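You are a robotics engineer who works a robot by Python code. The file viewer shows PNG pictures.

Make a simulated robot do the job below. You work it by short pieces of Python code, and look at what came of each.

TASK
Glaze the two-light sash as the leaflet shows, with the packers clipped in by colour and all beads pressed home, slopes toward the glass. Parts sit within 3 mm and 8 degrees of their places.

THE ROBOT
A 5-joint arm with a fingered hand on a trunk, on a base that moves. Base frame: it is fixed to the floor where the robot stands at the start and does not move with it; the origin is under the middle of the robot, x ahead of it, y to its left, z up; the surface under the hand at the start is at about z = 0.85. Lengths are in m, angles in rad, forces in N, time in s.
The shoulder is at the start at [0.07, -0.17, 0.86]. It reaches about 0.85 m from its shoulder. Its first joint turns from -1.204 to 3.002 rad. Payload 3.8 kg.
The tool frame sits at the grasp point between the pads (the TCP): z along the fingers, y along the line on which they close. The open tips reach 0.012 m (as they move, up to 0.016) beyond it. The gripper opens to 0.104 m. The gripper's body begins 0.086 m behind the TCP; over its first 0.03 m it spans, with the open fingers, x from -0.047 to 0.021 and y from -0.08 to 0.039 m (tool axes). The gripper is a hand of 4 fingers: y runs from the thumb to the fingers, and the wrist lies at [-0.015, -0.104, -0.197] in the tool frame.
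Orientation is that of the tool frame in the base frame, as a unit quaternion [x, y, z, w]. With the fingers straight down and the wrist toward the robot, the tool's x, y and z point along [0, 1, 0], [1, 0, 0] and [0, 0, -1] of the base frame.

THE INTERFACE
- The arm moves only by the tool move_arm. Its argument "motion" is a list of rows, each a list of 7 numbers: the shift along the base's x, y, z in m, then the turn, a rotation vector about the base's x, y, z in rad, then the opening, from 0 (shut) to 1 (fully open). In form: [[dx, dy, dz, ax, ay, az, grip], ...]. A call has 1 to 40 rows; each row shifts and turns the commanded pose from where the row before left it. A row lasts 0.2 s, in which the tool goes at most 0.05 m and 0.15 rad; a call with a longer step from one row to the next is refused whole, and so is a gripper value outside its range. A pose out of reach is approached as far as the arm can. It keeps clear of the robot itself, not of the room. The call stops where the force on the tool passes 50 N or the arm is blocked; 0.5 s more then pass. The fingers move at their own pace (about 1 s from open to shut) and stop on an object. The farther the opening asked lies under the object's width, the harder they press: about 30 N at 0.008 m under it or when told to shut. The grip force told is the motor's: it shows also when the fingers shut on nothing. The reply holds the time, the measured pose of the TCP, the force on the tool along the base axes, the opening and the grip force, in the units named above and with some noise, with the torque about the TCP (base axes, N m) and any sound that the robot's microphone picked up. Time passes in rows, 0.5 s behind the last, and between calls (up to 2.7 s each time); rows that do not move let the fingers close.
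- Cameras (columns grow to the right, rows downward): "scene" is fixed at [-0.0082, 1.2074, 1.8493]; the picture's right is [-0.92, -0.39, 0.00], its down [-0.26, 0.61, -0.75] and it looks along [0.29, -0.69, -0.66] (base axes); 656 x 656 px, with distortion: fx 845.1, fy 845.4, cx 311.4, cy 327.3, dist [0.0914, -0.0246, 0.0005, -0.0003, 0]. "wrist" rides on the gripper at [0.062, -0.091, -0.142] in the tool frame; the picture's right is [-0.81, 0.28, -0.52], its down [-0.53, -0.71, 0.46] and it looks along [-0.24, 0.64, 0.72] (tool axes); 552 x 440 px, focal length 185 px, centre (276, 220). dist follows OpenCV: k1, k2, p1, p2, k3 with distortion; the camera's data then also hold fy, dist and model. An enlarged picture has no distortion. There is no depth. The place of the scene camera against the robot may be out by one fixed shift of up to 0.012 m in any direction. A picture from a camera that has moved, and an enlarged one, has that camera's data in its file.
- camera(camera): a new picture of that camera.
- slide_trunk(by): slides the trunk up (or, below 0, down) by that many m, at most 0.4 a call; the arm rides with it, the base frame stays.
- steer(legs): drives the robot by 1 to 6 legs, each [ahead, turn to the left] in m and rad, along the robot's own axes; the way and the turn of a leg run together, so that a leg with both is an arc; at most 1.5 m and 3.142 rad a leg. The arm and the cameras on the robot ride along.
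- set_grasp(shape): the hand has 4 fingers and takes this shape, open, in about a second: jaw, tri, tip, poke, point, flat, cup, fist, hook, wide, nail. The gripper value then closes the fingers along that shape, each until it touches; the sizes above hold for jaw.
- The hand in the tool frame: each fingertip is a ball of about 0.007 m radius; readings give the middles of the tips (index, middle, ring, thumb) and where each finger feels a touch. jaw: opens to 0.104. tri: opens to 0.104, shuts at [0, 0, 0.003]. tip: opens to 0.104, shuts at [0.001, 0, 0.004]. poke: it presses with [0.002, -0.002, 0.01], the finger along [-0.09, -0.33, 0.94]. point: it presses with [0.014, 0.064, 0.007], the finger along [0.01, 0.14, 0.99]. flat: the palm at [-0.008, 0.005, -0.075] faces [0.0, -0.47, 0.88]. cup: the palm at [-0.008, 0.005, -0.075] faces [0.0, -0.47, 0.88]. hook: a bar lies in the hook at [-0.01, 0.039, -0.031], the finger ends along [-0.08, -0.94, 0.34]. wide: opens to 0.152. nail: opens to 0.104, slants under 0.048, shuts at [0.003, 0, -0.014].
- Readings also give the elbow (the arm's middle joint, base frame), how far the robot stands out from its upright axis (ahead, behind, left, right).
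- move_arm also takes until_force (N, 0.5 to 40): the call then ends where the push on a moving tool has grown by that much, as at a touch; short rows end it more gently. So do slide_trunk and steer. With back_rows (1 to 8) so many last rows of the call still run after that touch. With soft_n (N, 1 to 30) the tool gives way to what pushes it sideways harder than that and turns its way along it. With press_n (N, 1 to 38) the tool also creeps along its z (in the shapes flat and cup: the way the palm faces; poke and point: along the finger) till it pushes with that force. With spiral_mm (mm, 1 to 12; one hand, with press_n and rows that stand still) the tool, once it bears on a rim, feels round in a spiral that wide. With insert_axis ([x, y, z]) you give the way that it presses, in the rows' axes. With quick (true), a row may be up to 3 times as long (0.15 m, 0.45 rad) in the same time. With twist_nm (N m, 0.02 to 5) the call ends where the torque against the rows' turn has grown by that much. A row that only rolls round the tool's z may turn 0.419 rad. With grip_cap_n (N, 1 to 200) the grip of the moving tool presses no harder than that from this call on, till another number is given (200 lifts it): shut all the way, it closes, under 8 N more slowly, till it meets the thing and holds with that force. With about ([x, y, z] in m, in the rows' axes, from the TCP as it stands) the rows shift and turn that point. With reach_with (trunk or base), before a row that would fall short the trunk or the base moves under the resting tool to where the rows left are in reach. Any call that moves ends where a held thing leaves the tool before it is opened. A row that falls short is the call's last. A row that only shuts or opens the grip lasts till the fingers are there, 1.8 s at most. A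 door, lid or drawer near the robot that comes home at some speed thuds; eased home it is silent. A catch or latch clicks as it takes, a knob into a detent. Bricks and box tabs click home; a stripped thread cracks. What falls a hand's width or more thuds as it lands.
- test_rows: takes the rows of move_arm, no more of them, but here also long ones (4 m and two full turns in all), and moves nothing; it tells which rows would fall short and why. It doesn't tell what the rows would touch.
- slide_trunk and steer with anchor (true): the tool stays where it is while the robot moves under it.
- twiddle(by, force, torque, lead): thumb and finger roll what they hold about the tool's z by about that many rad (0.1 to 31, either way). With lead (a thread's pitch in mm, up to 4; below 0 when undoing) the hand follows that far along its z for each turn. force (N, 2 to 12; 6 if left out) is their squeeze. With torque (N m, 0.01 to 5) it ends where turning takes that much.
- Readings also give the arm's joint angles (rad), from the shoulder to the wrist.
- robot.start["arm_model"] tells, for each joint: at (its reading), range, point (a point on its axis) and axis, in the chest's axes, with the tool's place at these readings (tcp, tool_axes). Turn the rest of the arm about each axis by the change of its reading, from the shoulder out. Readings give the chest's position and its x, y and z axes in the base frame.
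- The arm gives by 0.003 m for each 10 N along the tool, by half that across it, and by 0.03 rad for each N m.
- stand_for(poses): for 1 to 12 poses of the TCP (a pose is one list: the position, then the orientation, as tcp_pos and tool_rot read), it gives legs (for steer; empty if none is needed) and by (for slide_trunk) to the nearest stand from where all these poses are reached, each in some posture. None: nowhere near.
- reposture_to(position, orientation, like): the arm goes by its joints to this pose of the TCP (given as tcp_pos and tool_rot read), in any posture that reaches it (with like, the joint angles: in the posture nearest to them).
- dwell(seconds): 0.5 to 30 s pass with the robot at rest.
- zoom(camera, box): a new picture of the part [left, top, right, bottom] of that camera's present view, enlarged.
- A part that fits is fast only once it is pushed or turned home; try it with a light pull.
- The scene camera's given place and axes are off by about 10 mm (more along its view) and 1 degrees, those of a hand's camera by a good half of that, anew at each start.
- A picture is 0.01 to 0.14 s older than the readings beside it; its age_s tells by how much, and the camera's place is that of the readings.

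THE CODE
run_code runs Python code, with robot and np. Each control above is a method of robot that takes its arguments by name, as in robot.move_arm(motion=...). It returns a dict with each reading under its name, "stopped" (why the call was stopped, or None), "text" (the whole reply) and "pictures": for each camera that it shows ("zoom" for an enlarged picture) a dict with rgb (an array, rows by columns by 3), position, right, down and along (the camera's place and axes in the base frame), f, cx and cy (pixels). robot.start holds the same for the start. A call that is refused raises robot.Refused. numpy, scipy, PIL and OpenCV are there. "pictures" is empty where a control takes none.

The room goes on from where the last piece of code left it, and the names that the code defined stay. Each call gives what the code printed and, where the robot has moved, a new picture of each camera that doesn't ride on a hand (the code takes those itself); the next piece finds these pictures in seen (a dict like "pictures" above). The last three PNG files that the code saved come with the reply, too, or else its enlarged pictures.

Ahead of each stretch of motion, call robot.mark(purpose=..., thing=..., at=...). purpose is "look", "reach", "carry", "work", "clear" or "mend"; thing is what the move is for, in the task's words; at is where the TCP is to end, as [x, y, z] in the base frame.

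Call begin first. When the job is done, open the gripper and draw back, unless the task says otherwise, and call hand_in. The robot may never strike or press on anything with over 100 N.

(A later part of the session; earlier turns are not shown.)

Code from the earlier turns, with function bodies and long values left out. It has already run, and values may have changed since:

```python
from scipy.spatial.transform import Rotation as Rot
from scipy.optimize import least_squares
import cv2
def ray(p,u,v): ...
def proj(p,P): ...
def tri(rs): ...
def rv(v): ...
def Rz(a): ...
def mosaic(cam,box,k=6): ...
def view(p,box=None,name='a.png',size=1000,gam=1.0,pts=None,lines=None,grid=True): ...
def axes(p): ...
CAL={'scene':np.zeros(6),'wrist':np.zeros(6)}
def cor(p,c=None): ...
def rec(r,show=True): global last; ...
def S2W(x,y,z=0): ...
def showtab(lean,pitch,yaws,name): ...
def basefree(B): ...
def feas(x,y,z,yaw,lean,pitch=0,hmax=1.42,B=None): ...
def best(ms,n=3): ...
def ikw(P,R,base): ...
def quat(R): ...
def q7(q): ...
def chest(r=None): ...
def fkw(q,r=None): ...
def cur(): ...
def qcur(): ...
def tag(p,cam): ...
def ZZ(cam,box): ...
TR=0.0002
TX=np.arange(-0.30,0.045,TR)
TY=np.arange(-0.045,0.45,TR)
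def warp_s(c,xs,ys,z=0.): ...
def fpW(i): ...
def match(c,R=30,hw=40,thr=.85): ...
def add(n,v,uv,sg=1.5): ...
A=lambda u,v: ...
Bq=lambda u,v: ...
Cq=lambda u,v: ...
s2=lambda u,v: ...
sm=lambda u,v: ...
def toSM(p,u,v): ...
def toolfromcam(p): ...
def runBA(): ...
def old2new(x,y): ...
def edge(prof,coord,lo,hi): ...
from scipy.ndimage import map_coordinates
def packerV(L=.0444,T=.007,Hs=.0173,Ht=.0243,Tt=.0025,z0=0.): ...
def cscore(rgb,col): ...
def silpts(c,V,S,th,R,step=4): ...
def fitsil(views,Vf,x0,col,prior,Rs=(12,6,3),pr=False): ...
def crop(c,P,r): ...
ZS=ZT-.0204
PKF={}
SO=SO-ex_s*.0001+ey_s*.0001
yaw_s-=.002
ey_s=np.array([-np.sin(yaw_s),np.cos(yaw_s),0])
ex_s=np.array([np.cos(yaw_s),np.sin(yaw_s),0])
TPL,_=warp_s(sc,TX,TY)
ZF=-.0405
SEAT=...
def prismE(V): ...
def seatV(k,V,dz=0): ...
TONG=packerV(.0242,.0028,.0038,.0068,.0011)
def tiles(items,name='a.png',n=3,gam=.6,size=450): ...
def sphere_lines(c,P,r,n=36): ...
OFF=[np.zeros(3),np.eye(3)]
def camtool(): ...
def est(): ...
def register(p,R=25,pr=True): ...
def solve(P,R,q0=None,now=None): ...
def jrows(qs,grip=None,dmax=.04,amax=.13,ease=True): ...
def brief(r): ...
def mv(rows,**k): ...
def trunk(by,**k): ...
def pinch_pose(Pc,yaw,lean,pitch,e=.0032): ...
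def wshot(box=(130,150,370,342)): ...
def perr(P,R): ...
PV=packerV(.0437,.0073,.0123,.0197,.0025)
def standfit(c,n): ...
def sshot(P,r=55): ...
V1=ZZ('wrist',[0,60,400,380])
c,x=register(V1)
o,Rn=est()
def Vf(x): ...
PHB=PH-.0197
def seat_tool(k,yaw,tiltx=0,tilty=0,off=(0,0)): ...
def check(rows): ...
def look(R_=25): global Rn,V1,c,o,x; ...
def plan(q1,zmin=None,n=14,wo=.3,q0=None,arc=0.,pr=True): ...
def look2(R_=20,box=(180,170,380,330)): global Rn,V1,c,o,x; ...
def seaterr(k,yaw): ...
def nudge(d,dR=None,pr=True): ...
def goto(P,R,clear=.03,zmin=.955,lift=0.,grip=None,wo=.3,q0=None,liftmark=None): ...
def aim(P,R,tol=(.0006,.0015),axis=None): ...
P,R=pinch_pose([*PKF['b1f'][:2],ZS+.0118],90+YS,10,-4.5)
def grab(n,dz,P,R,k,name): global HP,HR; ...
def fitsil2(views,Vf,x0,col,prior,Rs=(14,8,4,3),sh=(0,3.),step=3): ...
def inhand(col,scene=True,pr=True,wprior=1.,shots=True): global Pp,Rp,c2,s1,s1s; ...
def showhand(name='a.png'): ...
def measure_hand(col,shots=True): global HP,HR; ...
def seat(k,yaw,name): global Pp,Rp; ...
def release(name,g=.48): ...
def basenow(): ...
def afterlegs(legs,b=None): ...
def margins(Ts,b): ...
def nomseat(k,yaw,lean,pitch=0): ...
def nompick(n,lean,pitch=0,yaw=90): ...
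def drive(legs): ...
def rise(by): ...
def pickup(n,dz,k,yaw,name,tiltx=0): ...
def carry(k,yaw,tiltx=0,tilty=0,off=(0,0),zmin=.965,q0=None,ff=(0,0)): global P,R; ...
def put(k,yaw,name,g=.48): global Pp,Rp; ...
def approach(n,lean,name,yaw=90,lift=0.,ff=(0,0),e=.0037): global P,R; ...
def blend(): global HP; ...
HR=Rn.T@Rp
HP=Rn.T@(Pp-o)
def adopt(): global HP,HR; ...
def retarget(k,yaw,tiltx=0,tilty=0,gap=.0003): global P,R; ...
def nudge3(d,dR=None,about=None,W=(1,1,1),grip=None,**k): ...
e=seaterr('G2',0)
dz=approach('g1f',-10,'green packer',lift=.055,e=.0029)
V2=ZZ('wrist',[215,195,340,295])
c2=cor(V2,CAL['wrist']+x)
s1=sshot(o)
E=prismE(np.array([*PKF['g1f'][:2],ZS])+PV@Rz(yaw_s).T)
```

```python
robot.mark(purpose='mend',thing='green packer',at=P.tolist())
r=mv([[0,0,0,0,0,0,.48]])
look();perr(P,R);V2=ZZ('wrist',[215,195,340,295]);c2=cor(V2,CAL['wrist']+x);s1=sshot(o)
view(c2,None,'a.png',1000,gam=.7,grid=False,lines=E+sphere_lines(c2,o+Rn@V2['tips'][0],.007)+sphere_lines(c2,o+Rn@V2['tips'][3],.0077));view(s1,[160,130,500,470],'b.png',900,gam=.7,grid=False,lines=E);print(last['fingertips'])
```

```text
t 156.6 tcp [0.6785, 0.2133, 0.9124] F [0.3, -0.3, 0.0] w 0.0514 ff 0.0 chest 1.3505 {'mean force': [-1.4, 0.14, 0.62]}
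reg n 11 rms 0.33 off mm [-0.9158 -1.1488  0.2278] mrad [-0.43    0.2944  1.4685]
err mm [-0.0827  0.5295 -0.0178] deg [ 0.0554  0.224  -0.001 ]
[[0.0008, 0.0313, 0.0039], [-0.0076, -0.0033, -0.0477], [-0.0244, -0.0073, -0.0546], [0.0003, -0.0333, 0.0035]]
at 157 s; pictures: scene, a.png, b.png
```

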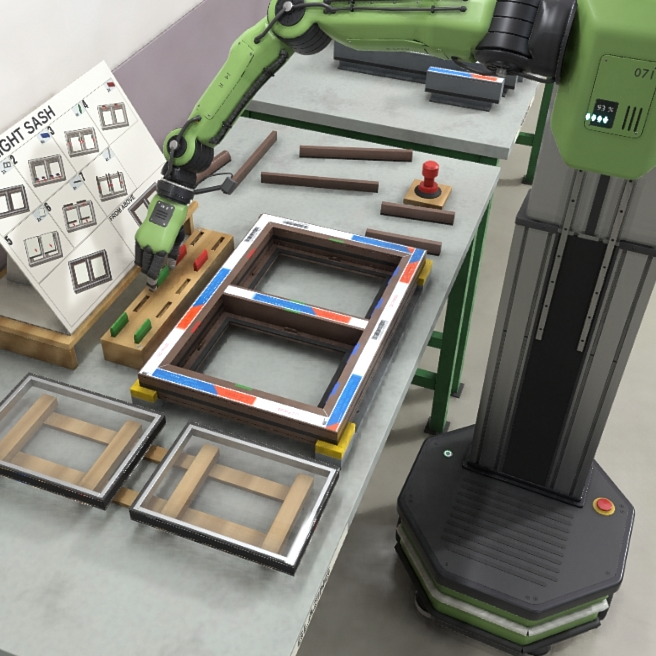

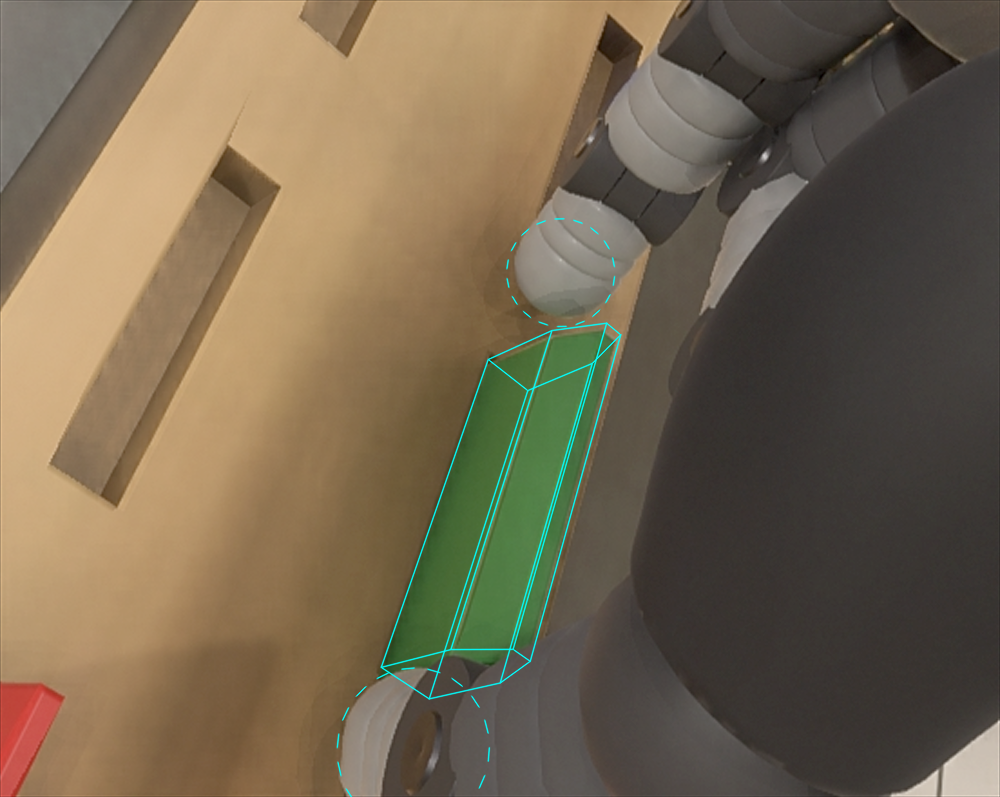

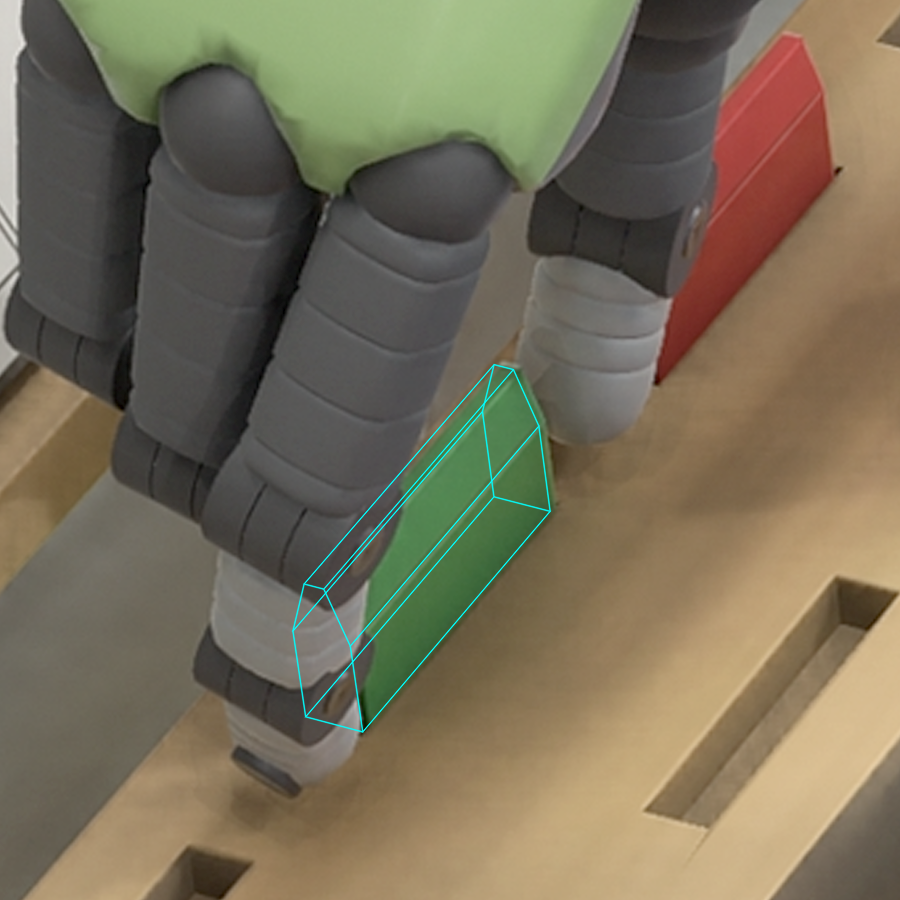

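```python
Pk=np.array([*PKF['g1f'][:2],ZS]);ks=340/900;kw=.552
def pf(Q): return np.array([(Q-Pk)@ex_s,(Q-Pk)@ey_s,Q[2]-ZS])*1e3
Q,e=tri([ray(c2,564*kw,268*kw),ray(s1,160+296*ks,130+724*ks)]);print('index',pf(Q),Rn.T@(Q-o),e)
Q,e=tri([ray(c2,415*kw,745*kw),ray(s1,160+590*ks,130+378*ks)]);print('thumb',pf(Q),Rn.T@(Q-o),e)
print('model',pf(o+Rn@[0,.0325,.0036]),pf(o+Rn@[0,-.033,.0036]))
view(s1,[330,210,440,320],'a.png',880,gam=.7,grid=False,lines=sphere_lines(s1,o+Rn@[0,-.033,.0036],.0075));view(s1,[220,340,330,450],'b.png',880,gam=.7,grid=False,lines=sphere_lines(s1,o+Rn@[0,.0325,.0036],.0068))
```

```text
index [-3.1976 33.8135  9.8184] [0.0002 0.033  0.0047] [np.float64(1.2338538968817037e-05), np.float64(1.2338538968784087e-05)]
thumb [ -4.228  -32.6218  11.8385] [ 0.0009 -0.0335  0.0025] [np.float64(0.00019067435385087321), np.float64(0.0001906743538510451)]
model [-3.1849 33.3343 10.9784] [ -3.1861 -32.1656  10.9112]
at 157 s; pictures: a.png, b.png
```

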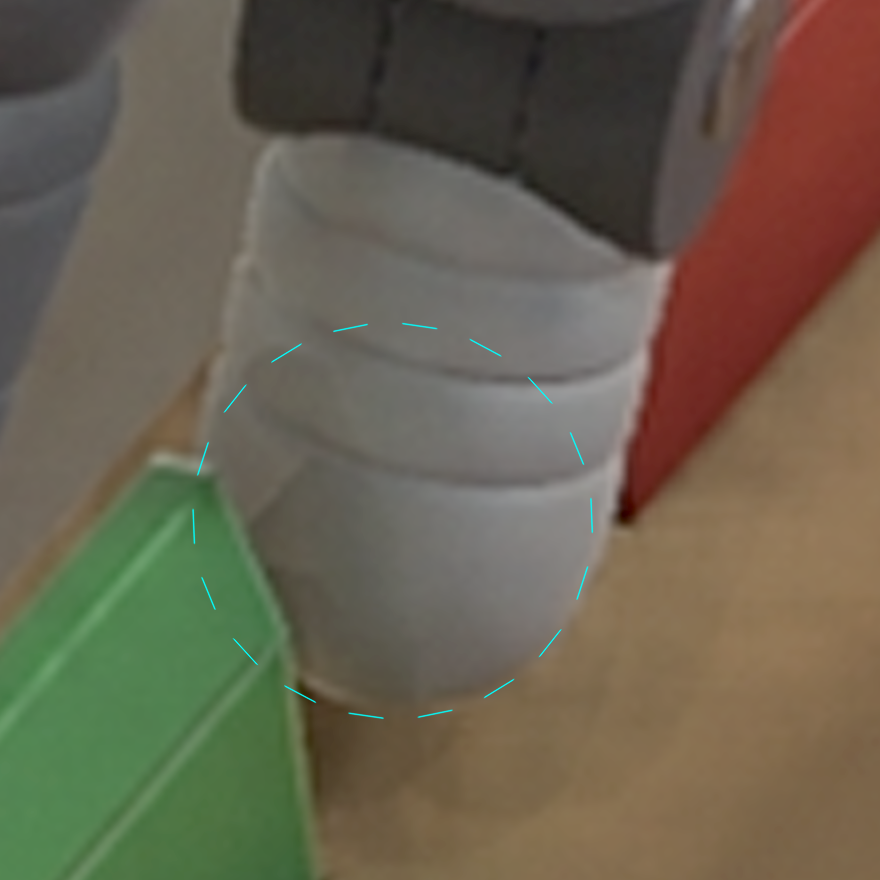

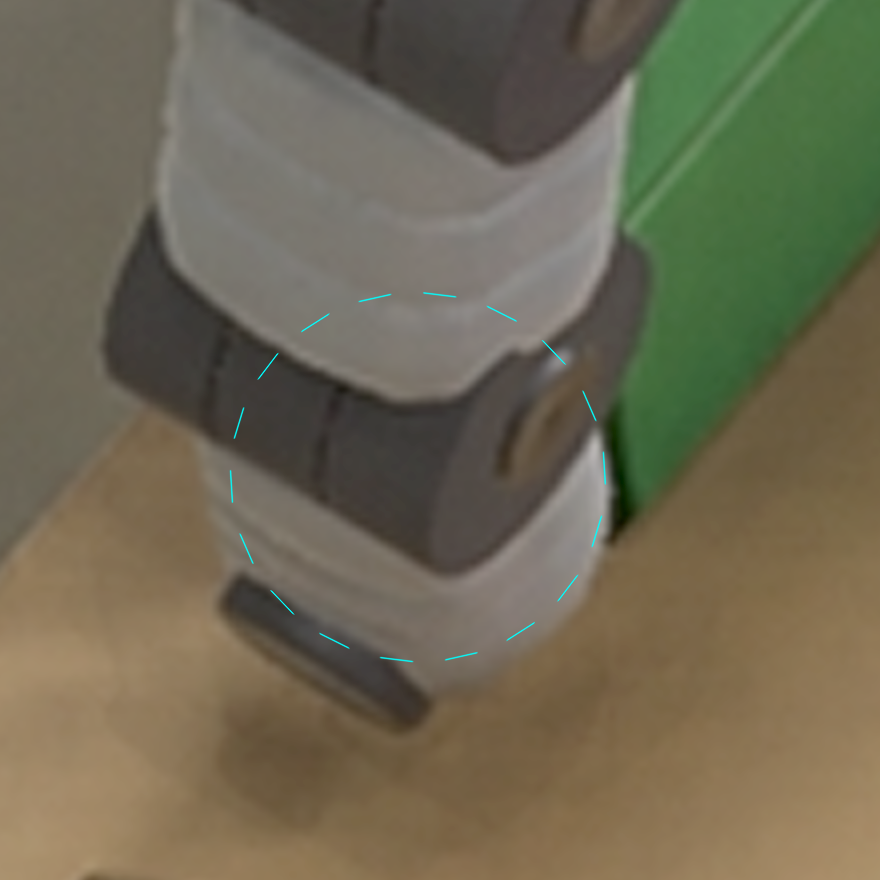

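```python
nudge3(ex_s*.0013-ey_s*.0004)
look();perr(P,R)
def grab(n,dz,P,R,k,name):
    global HP,HR
    if dz is not None: r=trunk(dz,until_force=3)
    r=mv([[0,0,0,0,0,0,.30]],grip_cap_n=12);assert .034<r['gripper_width']<.044,r['gripper_width']
    assert max(abs(r['touch'][0][0]),abs(r['touch'][3][0]))<.003
    robot.mark(purpose='carry',thing=name,at=(S2W(*SEAT[k][:2],ZF+.02)).tolist())
    HP=R.T@(np.array([*PKF[n][:2],ZS-PHB])-P);HR=R.T@Rz(yaw_s)
P=P+ex_s*.0013
pickup('g1f',None,'G1',0,'green packer')
```

```text
turn given up (deg) [ 0.1006 -0.2066 -0.0998]
t 157.1 tcp [0.6804, 0.2116, 0.9111] F [-0.5, 0.6, 0.3] w 0.0504 ff 0.0 chest 1.3495 {}
reg n 11 rms 0.37 off mm [-1.2846 -0.9747  0.4749] mrad [-0.0194  0.3309  2.1456]
err mm [ 1.3904  0.0318 -0.4018] deg [0.0277 0.3291 0.0572]
t 158.0 tcp [0.6805, 0.2116, 0.9112] F [0.3, 0.4, 0.6] w 0.0393 ff 12.1 chest 1.3496 {'mean force': [0.02, 0.08, 0.22], 'touch': [[0.0001, 0.0211, 0.0039], None, None, [-0.0002, -0.0232, 0.0025]]}
[-0.9944  0.8657  2.2015 -1.5589  2.1215] 0.04745712294716163
t 159.7 tcp [0.6808, 0.2118, 1.0111] F [0.0, -0.3, -0.1] w 0.0386 ff 11.7 chest 1.4497 {'touch': [[-0.0001, 0.0215, 0.0042], None, None, [0.0006, -0.0216, 0.0024]]}
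reg n 11 rms 0.44 off mm [-0.5244 -0.3689  0.502 ] mrad [-0.2109  0.2984  1.6279]
in hand change mm [ 0.3717  1.3648 -0.8028] deg [ 0.3272 -1.3883  0.7071] [138, 87] shift px [ 4.9979 -5.4707]
ball offset from the mid-plane, height: [-2.2136 -2.0286 18.3326] packer tilt [ 0.4257 -1.0218  0.7691]
at 160 s; pictures: scene, a.png
```

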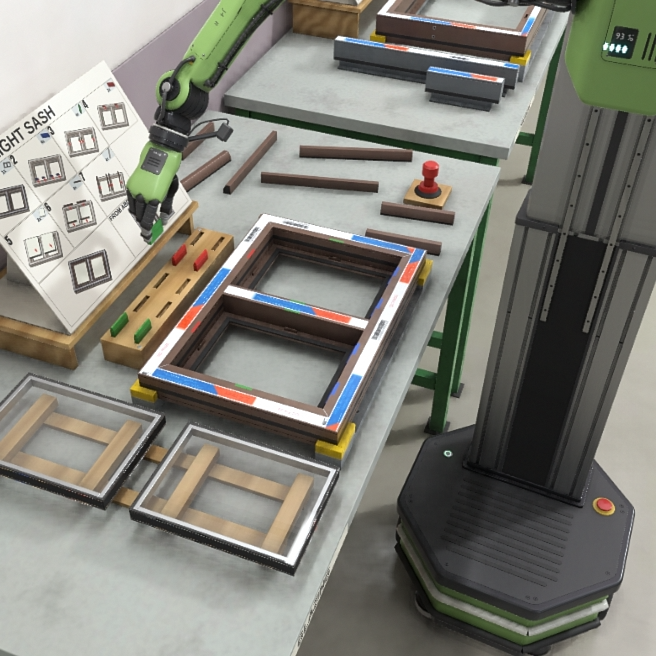

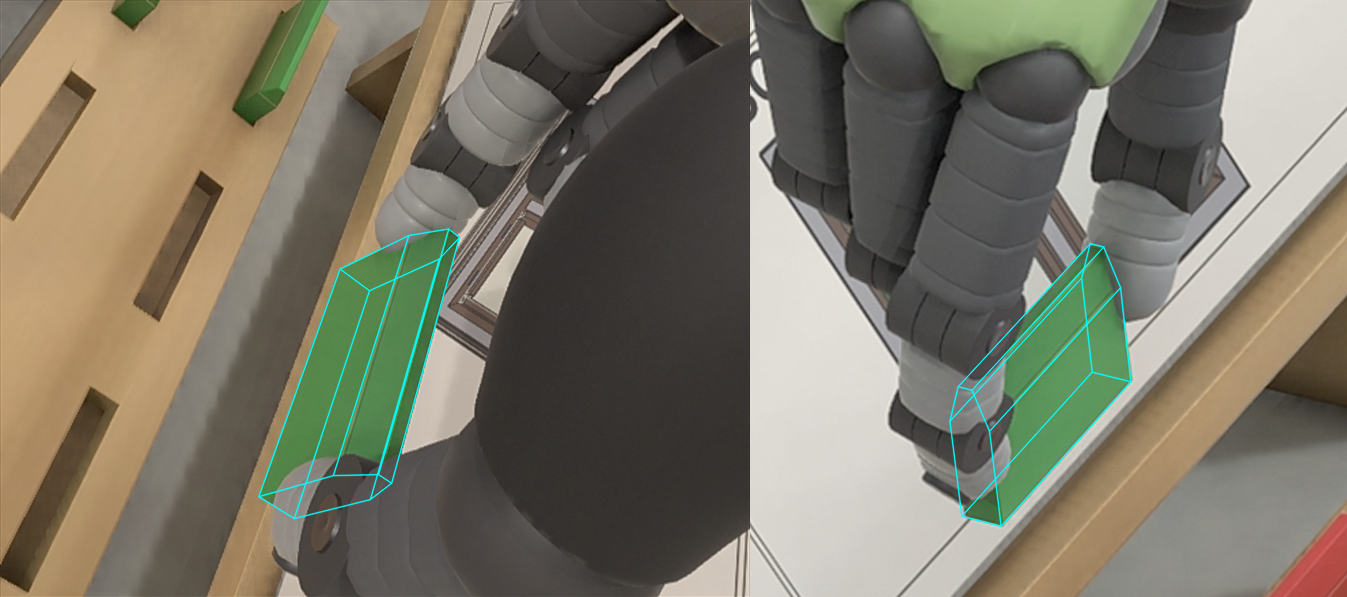

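```python
blend()
carry('G1',0,tilty=-2,off=(0,-.0002),ff=(.001,0))
inhand('g');seaterr('G1',0);showhand('b.png')
```

```text
blend [ 0.4626 -0.6495 -1.0303]
plan: turn-off 6.4 deg, max tilt 16.3, zmin 0.944, step max 0.21 mean 0.15, side 0.034
t 163.7 tcp [0.426, 0.0112, 0.9448] F [0.3, 0.1, 0.2] w 0.0368 ff 12.1 chest 1.4497 {'touch': [[0.0003, 0.0217, 0.0039], None, None, [0.0006, -0.0217, 0.0028]]}
few matches 2
err mm [-0.3109 -1.6973 48.0125] deg [-0.1682  0.0012  0.2241]
t 164.5 tcp [0.4259, 0.0127, 0.9443] F [0.6, 0.0, -0.3] w 0.0368 ff 11.8 chest 1.4497 {'touch': [[-0.0005, 0.0216, 0.0039], None, None, [0.0013, -0.0217, 0.0032]]}
few matches 2
err mm [-0.0886 -0.5059 45.5748] deg [-0.2247 -0.0455 -0.1481]
Traceback (most recent call last):
  File "code81", line 4, in <module>
    inhand('g');seaterr('G1',0);showhand('b.png')
    ~~~~~~^^^^^
  File "code59", line 25, in inhand
    V2=ZZ('wrist',[215,195,340,295]);c2=cor(V2,CAL['wrist']+x)
                                               ~~~~~~~~~~~~^~
TypeError: unsupported operand type(s) for +: 'float' and 'NoneType'
at 165 s; pictures: scene, 502_zoom.png, 507_zoom.png, 510_zoom.png
```

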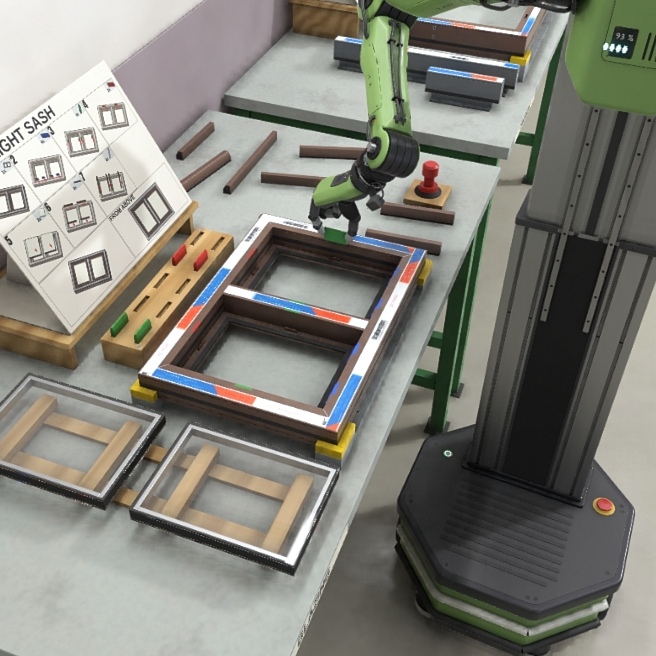

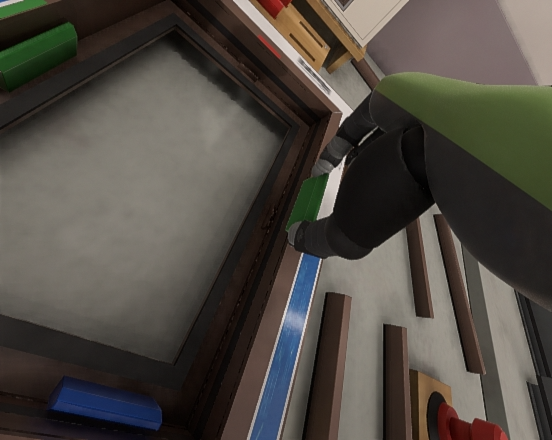

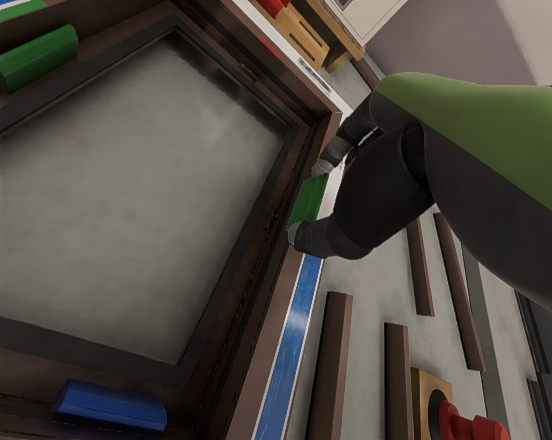

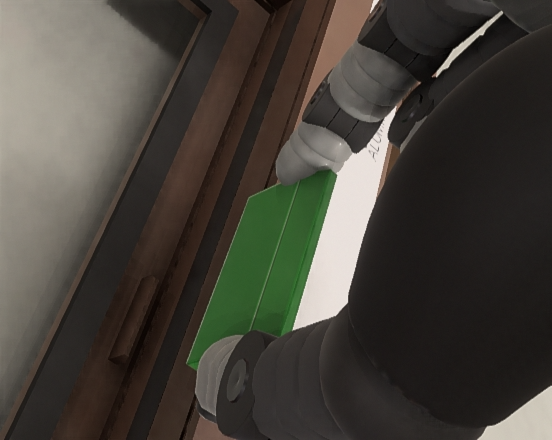

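```python
G=TPL.astype(np.float32)
EL=[]  # edgelets: (x,y,nx,ny)
def addl(vert,c0,a0,a1):
    for a in np.arange(a0,a1,.008): EL.append((c0,a,1,0) if vert else (a,c0,0,1))
addl(1,.0145,-.008,.418);addl(1,-.273,-.008,.418);addl(0,-.0145,-.266,.01);addl(0,.4232,-.266,.01);addl(0,.1950,-.25,-.005);addl(0,.2138,-.25,-.005)
EL=np.array(EL);KS=np.arange(-14,15)*TR;AL=np.linspace(-.002,.002,7)
def elpts(e,ks): 
    return np.stack([e[0]+ks[:,None]*e[2]+AL[None]*e[3],e[1]+ks[:,None]*e[3]+AL[None]*e[2]],-1)
ELT=[np.stack([map_coordinates(G[...,k],[(elpts(e,KS)[...,0]-TX[0])/TR,(elpts(e,KS)[...,1]-TY[0])/TR],order=1).mean(1) for k in range(3)],1) for e in EL]
def matchl(c,R):
    out=[];ks=np.arange(-14-R,15+R)*TR;H,W=c['rgb'].shape[:2];I=c['rgb'].astype(np.float32)
    for e,t in zip(EL,ELT):
        P0=S2W(e[0],e[1]);n3=ex_s*e[2]+ey_s*e[3];l3=ex_s*e[3]+ey_s*e[2]
        if (P0-c['position'])@c['along']<.03: continue
        u0=proj(c,P0)
        if not(8<u0[0]<W-8 and 8<u0[1]<H-8): continue
        dl=proj(c,P0+l3*.001)-u0;dl/=np.linalg.norm(dl);nn=np.array([-dl[1],dl[0]]);sc_=abs((proj(c,P0+n3*.001)-u0)@nn)
        if sc_<.7: continue
        pp=elpts(e,ks);uv=proj(c,SO+pp[...,:1]*ex_s+pp[...,1:]*ey_s).astype(np.float32)
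        if uv.min()<2 or uv[...,0].max()>W-2 or uv[...,1].max()>H-2: continue
        v=cv2.remap(I,uv[...,0]-.5,uv[...,1]-.5,cv2.INTER_LINEAR).mean(1)
        s=cv2.matchTemplate(v[:,None,:].astype(np.float32),t[:,None,:].astype(np.float32),cv2.TM_CCOEFF_NORMED)[:,0];i=s.argmax()
        if s[i]<.9 or i in(0,2*R) or v[i:i+29].std(0).mean()<12: continue
        d=(i-R+.5*(s[i-1]-s[i+1])/(s[i-1]-2*s[i]+s[i+1]-1e-9))*TR
        out.append((P0,proj(c,P0+n3*d),nn/np.hypot(.7,sc_*.25)))
    return out
def register(ps,R=20,pr=True):
    ps=ps if isinstance(ps,list) else [ps];x=np.zeros(6);c0=CAL['wrist']
    for RR in (R,8):
        D=[]
        for p in ps:
            cc=cor(p,c0+x);m=match(cc,R=RR);ml=matchl(cc,RR);d={'p':p}
            if m:
                Jm=np.array([v[3] for v in m.values()]);Cv=np.einsum('nij,nkj->nik',Jm,Jm)*.7**2+np.eye(2)*.6**2
                d['pt']=(np.array([fpW(i) for i in m]),np.array([v[0] for v in m.values()]),np.linalg.cholesky(np.linalg.inv(Cv)).transpose(0,2,1))
            if ml: d['ln']=tuple(np.array(z) for z in zip(*ml))
            D.append(d)
        def f(x):
            r=[x/[.0012,.0012,.0012,.0015,.0015,.0015]]
            for d in D:
                cc=cor(d['p'],c0+x)
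                if 'pt' in d: r.append(np.einsum('nij,nj->ni',d['pt'][2],proj(cc,d['pt'][0])-d['pt'][1]).ravel())
                if 'ln' in d: r.append(((proj(cc,d['ln'][0])-d['ln'][1])*d['ln'][2]).sum(1)*.6)
            return np.concatenate(r)
        s=least_squares(f,x,loss='soft_l1',x_scale=.001);x=s.x
    p=ps[0];c=cor(p,c0+x);c1=cor(p);o,Rm=toolfromcam(p);dR=rv(Rot.from_matrix(axes(c)@np.linalg.inv(axes(c1))).as_rotvec())
    o2=c['position']+dR@(o-c1['position']);OFF[0]=o2-o;OFF[1]=dR
    if pr: print('reg pts',sum(len(d['pt'][0]) for d in D if 'pt' in d),'lines',sum(len(d['ln'][0]) for d in D if 'ln' in d),'rms %.2f'%np.sqrt(np.mean(s.fun[6:]**2)),'off mm',OFF[0]*1e3,'mrad',Rot.from_matrix(dR).as_rotvec()*1e3)
    return c,x
def look2(R_=20):
    global V1,c,x,o,Rn
    V1=ZZ('wrist',[130,220,406,440]);ps=[V1,ZZ('wrist',[130,30,406,250]),ZZ('wrist',[0,0,276,220]),ZZ('wrist',[0,220,276,440])];c,x=register(ps,R_);o,Rn=est();return c
look2();perr(P,R)
inhand('g');seaterr('G1',0);showhand('b.png');view(c2,None,'a.png',900,gam=.6,grid=False,lines=prismE(seatV('G1',TONG)))
```

```text
reg pts 20 lines 119 rms 0.21 off mm [-0.8754  0.9564  0.0447] mrad [-0.3064 -3.9578  0.1718]
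err mm [-0.4396  0.8194 45.1175] deg [-0.2297 -0.2892 -0.2319]
in hand change mm [ 0.3762 -0.1001 -0.705 ] deg [ 0.3114  0.548  -0.6508] [138, 113] shift px [ 1.9829 -1.2377]
packer vs seat (sash frame) mm [ 0.1408  0.9029 44.4215] deg [ 0.6067 -1.685  -0.8802]
at 165 s; pictures: b.png, a.png
```

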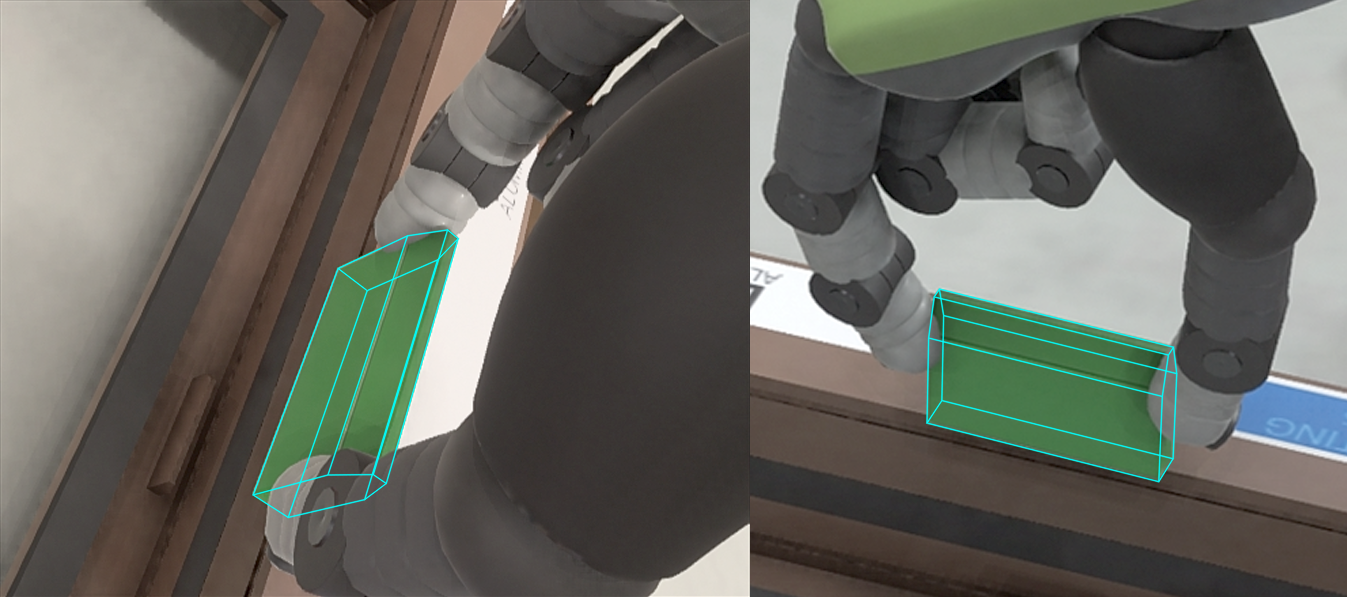

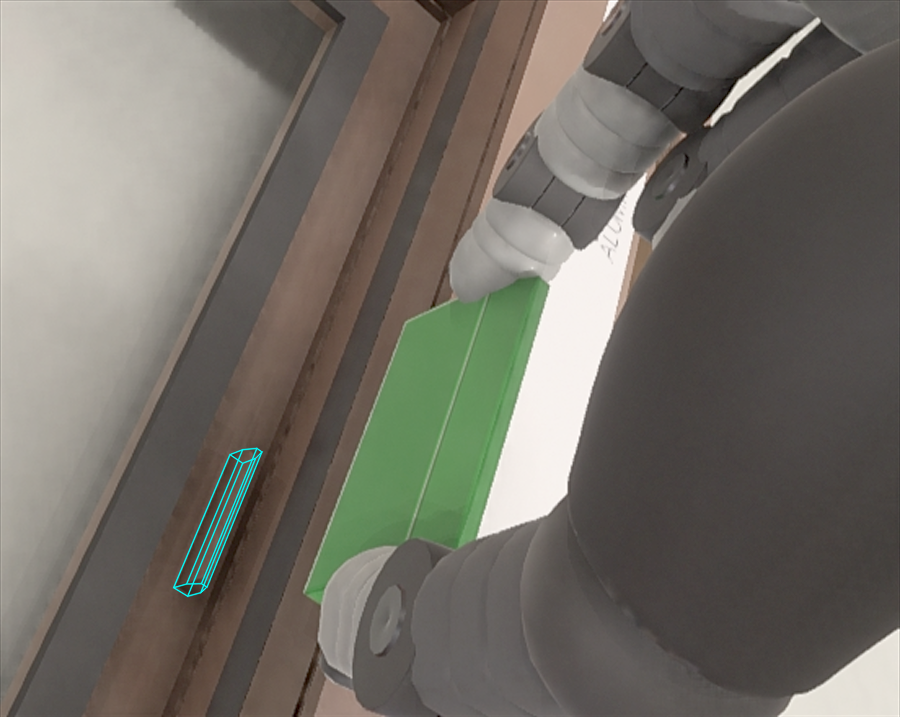

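```python
adopt();nudge3(-ey_s*.0008,about=HP);look2();Pp=o+Rn@HP;Rp=Rn@HR
P=o+(S2W(*SEAT['G1'][:2],ZF)-Pp)
put('G1',0,'green packer')
```

```text
turn given up (deg) [-0.004   0.0152 -0.0051]
t 165.5 tcp [0.4262, 0.0125, 0.9437] F [0.6, -0.1, 0.7] w 0.0368 ff 12.5 chest 1.4498 {'touch': [[-0.0006, 0.0223, 0.004], None, None, [0.0015, -0.0218, 0.0024]]}
reg pts 20 lines 118 rms 0.21 off mm [-0.5208  0.6401 -1.38  ] mrad [ 0.341  -2.7423  1.0608]
packer vs seat (sash frame) mm [ 1.1338  1.0282 43.9291] deg [ 0.6571 -1.6803 -0.8739]
t 168.7 tcp [0.426, 0.0136, 0.9045] F [-0.5, 0.1, 1.8] w 0.038 ff 12.5 chest 1.4120 {'stopped': 'the force on the tool changed by as much as was asked; the commanded pose is now the measured one', 'touch': [[0.0005, 0.0224, 0.0041], None, None, [-0.0001, -0.0217, 0.0032]]}
reg pts 12 lines 60 rms 0.27 off mm [-0.9417 -0.4976 -0.0744] mrad [-0.3515 -0.4183  0.5221]
packer vs seat (sash frame) mm [1.0889 1.4702 4.1206] deg [ 0.6155 -1.6086 -0.8472]
NO SNAP
at 169 s; pictures: scene, a.png
```

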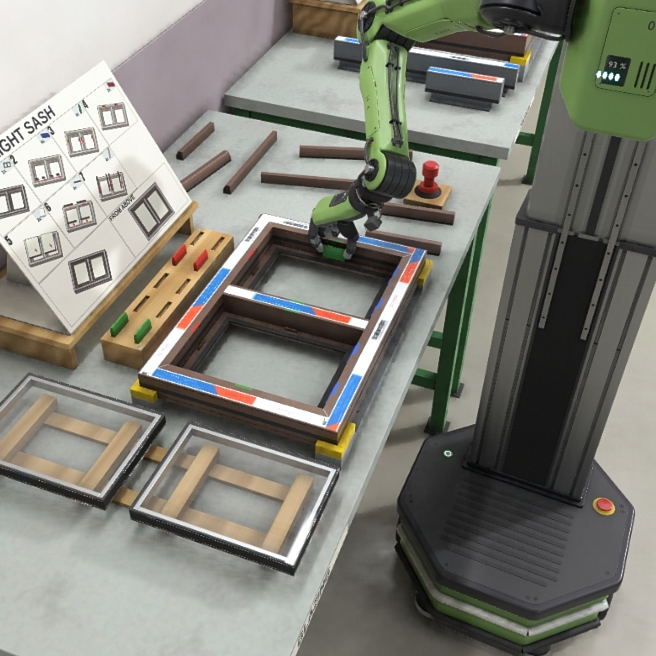

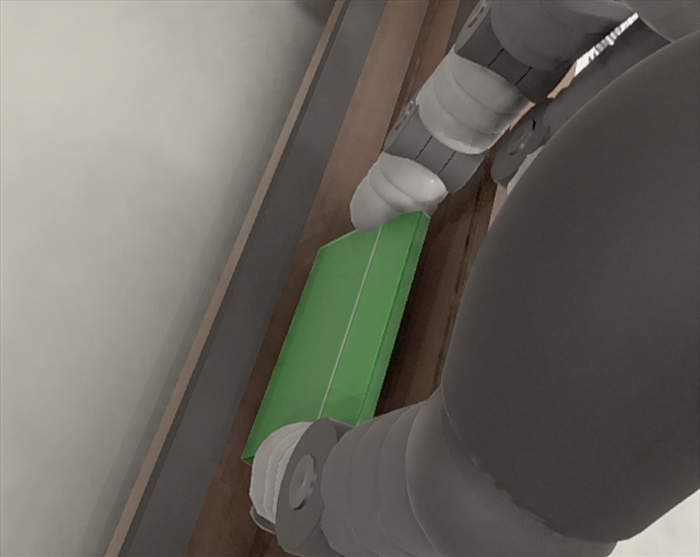

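```python
def reseat(k,yaw,name,g=.48,extra=.0003):
    global Pp,Rp,P
    robot.mark(purpose='mend',thing=name,at=P.tolist())
    e=seaterr(k,yaw);a=np.radians(SEAT[k][2]);w=Rz(yaw_s)@[np.cos(a),np.sin(a),0]
    nudge3(-ex_s*e[0]-ey_s*e[1]-w*extra+[0,0,.0005],about=HP)
    look2();Pp=o+Rn@HP;Rp=Rn@HR;e=seaterr(k,yaw)
    P=o+(S2W(*SEAT[k][:2],ZF)-Pp);ok=seat(k,yaw,name);print('snapped' if ok else 'NO SNAP')
    if ok: release(name,g);V2=ZZ('wrist',[215,195,340,295]);view(V2,None,'a.png',700,gam=.6,grid=False)
    return ok
reseat('G1',0,'green packer')
```

```text
packer vs seat (sash frame) mm [1.0889 1.4702 4.1206] deg [ 0.6155 -1.6086 -0.8472]
turn given up (deg) [-0.0254  0.0958 -0.0321]
t 169.8 tcp [0.4255, 0.0104, 0.9056] F [-0.6, 0.5, -0.6] w 0.038 ff 11.7 chest 1.4119 {'touch': [[-0.0004, 0.022, 0.004], None, None, [-0.0002, -0.0228, 0.0034]]}
reg pts 11 lines 58 rms 0.24 off mm [-0.4532  1.1548 -0.5349] mrad [ 0.4851 -2.3622  1.3245]
packer vs seat (sash frame) mm [ 0.2441 -0.5696  4.1295] deg [ 0.3964 -1.687  -0.9118]
t 171.1 tcp [0.4261, 0.0118, 0.8982] F [0.2, -0.6, 2.1] w 0.038 ff 12.0 chest 1.4048 {'stopped': 'the force on the tool changed by as much as was asked; the commanded pose is now the measured one', 'touch': [[0.0006, 0.0231, 0.0053], None, None, [0.0001, -0.0215, 0.0031]], 'heard': 'snap'}
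reg pts 12 lines 51 rms 0.31 off mm [-0.1577 -0.1285  0.1192] mrad [-0.0244 -1.8836  0.5846]
packer vs seat (sash frame) mm [ 0.661  -0.7237 -1.6495] deg [ 0.5889 -1.6045 -0.8551]
snapped
t 172.4 tcp [0.4252, 0.0119, 0.8982] F [-1.4, 1.0, -0.1] w 0.0504 ff 0.0 chest 1.4049 {'mean force': [0.05, 0.15, 0.85]}
at 172 s; pictures: scene, a.png
```

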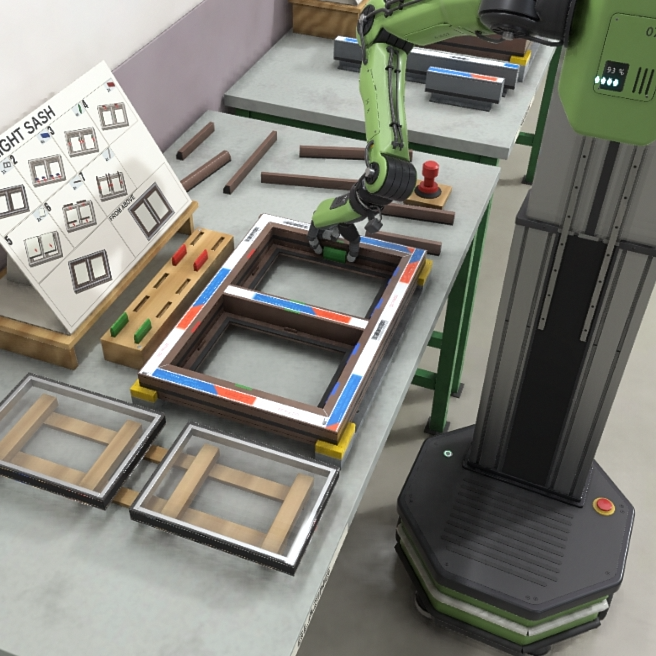

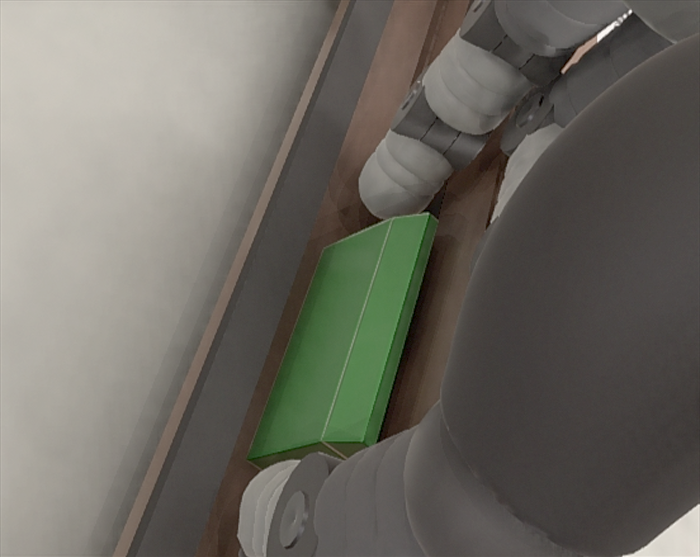

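```python
def bestleg(Ts,ds,ts):
    out=[]
    for d in ds:
        for t in np.radians(ts):
            b=afterlegs([(d,t)])
            if basefree(np.array([[b[0],b[1],np.degrees(b[2])]]))[0]>.015: out.append((margins(Ts,b)[2].min(),d,t,*b))
    out=np.array(sorted(out,reverse=True));print(out[:3]);return out[0,1:3]
Ts=[nompick('g0n',10),nomseat('G4',0,10),nompick('g0f',-10),nomseat('G3',0,-10)]
leg=bestleg(Ts,np.arange(.14,.28,.02),np.arange(-10,6,2.5))
rise(.05)
robot.mark(purpose='reach',thing='green packer',at=Ts[0][0].tolist())
drive([leg])
dz=approach('g0n',10,'green packer',e=.0032)
```

```text
[[ 0.2071  0.18   -0.0436  0.0078  0.1068  1.4916]
 [ 0.1987  0.2    -0.0436  0.009   0.1268  1.4916]
 [ 0.1848  0.18    0.      0.0039  0.107   1.5352]]
t 173.5 tcp [0.425, 0.0117, 0.9473] F [-0.1, -0.5, -0.5] w 0.0501 ff 0.1 chest 1.4529 {}
t 175.2 tcp [0.4392, 0.1689, 0.9488] F [-0.3, -0.4, 0.9] w 0.0501 ff 0.0 chest 1.4539 {}
base [ 0.0078  0.1032 85.4346]
plan: turn-off 5.5 deg, max tilt 9.9, zmin 0.955, step max 0.22 mean 0.16, side 0.045
t 179.1 tcp [0.6412, 0.3587, 1.0315] F [-0.8, -0.3, 0.0] w 0.0501 ff 0.1 chest 1.4539 {}
t 180.4 tcp [0.6402, 0.36, 0.9638] F [0.1, 0.2, 0.5] w 0.0501 ff 0.1 chest 1.3879 {}
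reg pts 13 lines 56 rms 0.33 off mm [ 0.14    0.0085 -0.0754] mrad [0.0895 1.3594 0.8335]
err mm [ 1.4049  7.1945 51.5609] deg [-0.0997 -0.2755  0.194 ]
t 181.0 tcp [0.6379, 0.3514, 0.9585] F [-0.4, 0.4, 1.0] w 0.0501 ff 0.1 chest 1.3879 {}
reg pts 14 lines 55 rms 0.25 off mm [-2.6349  0.7361  0.6251] mrad [0.2801 1.4118 0.6883]
err mm [-0.532  -1.5785 46.7529] deg [-0.2775  0.21    0.1801]
at 181 s; pictures: scene, a.png
```

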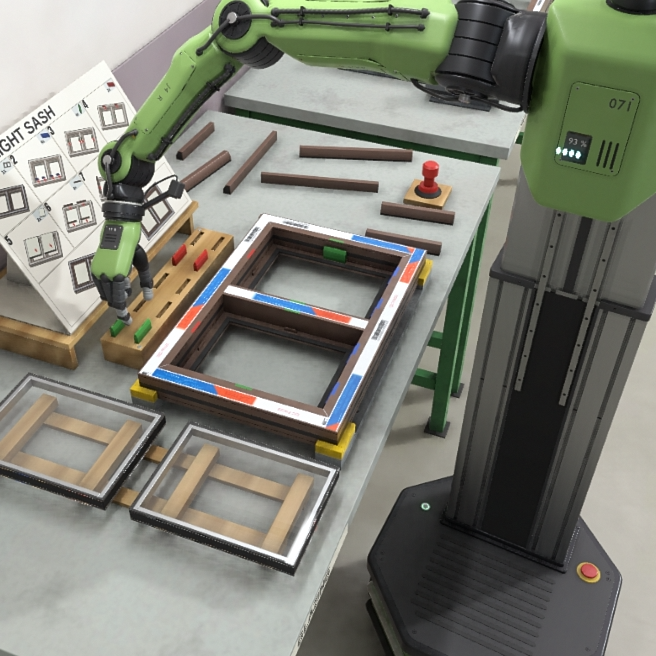

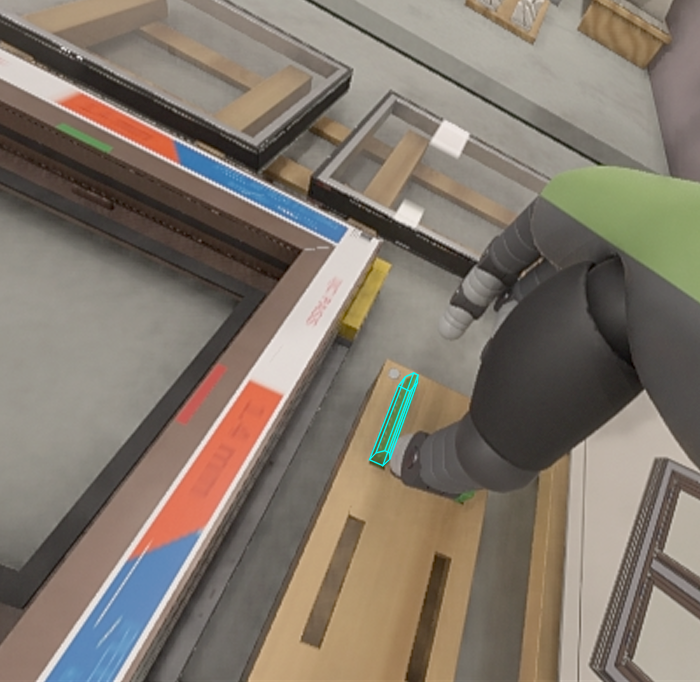

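```python
pickup('g0n',dz,'G4',0,'green packer');blend()
look2();PM1=tag(mosaic('wrist',[100,0,400,300],k=4),'wrist');PM1c=cor(PM1,CAL['wrist']+x);view(PM1c,None,'b.png',1200,gam=.8,grid=False)
```

```text
t 184.4 tcp [0.6404, 0.3507, 0.9123] F [-0.1, 0.1, -0.4] w 0.0501 ff 0.0 chest 1.3393 {}
t 185.3 tcp [0.6403, 0.3507, 0.9124] F [-0.6, -0.1, -0.2] w 0.0395 ff 12.2 chest 1.3394 {'mean force': [-0.27, 0.24, -0.02], 'touch': [[0.0, 0.0208, 0.0043], None, None, [-0.0005, -0.0232, 0.0034]]}
[-0.3774  0.728   2.2671 -1.7793  1.8534] -0.026217249222018135
t 186.6 tcp [0.639, 0.3505, 0.9607] F [0.7, 0.1, -0.5] w 0.0395 ff 11.7 chest 1.3898 {'touch': [[-0.0001, 0.0221, 0.0036], None, None, [0.0008, -0.0216, 0.0037]]}
reg pts 13 lines 56 rms 0.24 off mm [-0.2655 -0.8471  0.5509] mrad [-0.181   1.0246  1.6097]
in hand change mm [1.1336 0.4237 0.0237] deg [ 0.2392 -1.5832  0.2688] [139, 120] shift px [ 1.2495 -2.3417]
ball offset from the mid-plane, height: [ 1.8426 -1.1141 17.4589] packer tilt [ 0.0398 -1.3786  0.4363]
blend [-0.0088  0.0131  0.0208]
reg pts 25 lines 101 rms 0.18 off mm [-0.3143 -0.7972 -0.0001] mrad [0.3225 2.0683 1.5571]
at 187 s; pictures: scene, a.png, b.png
```

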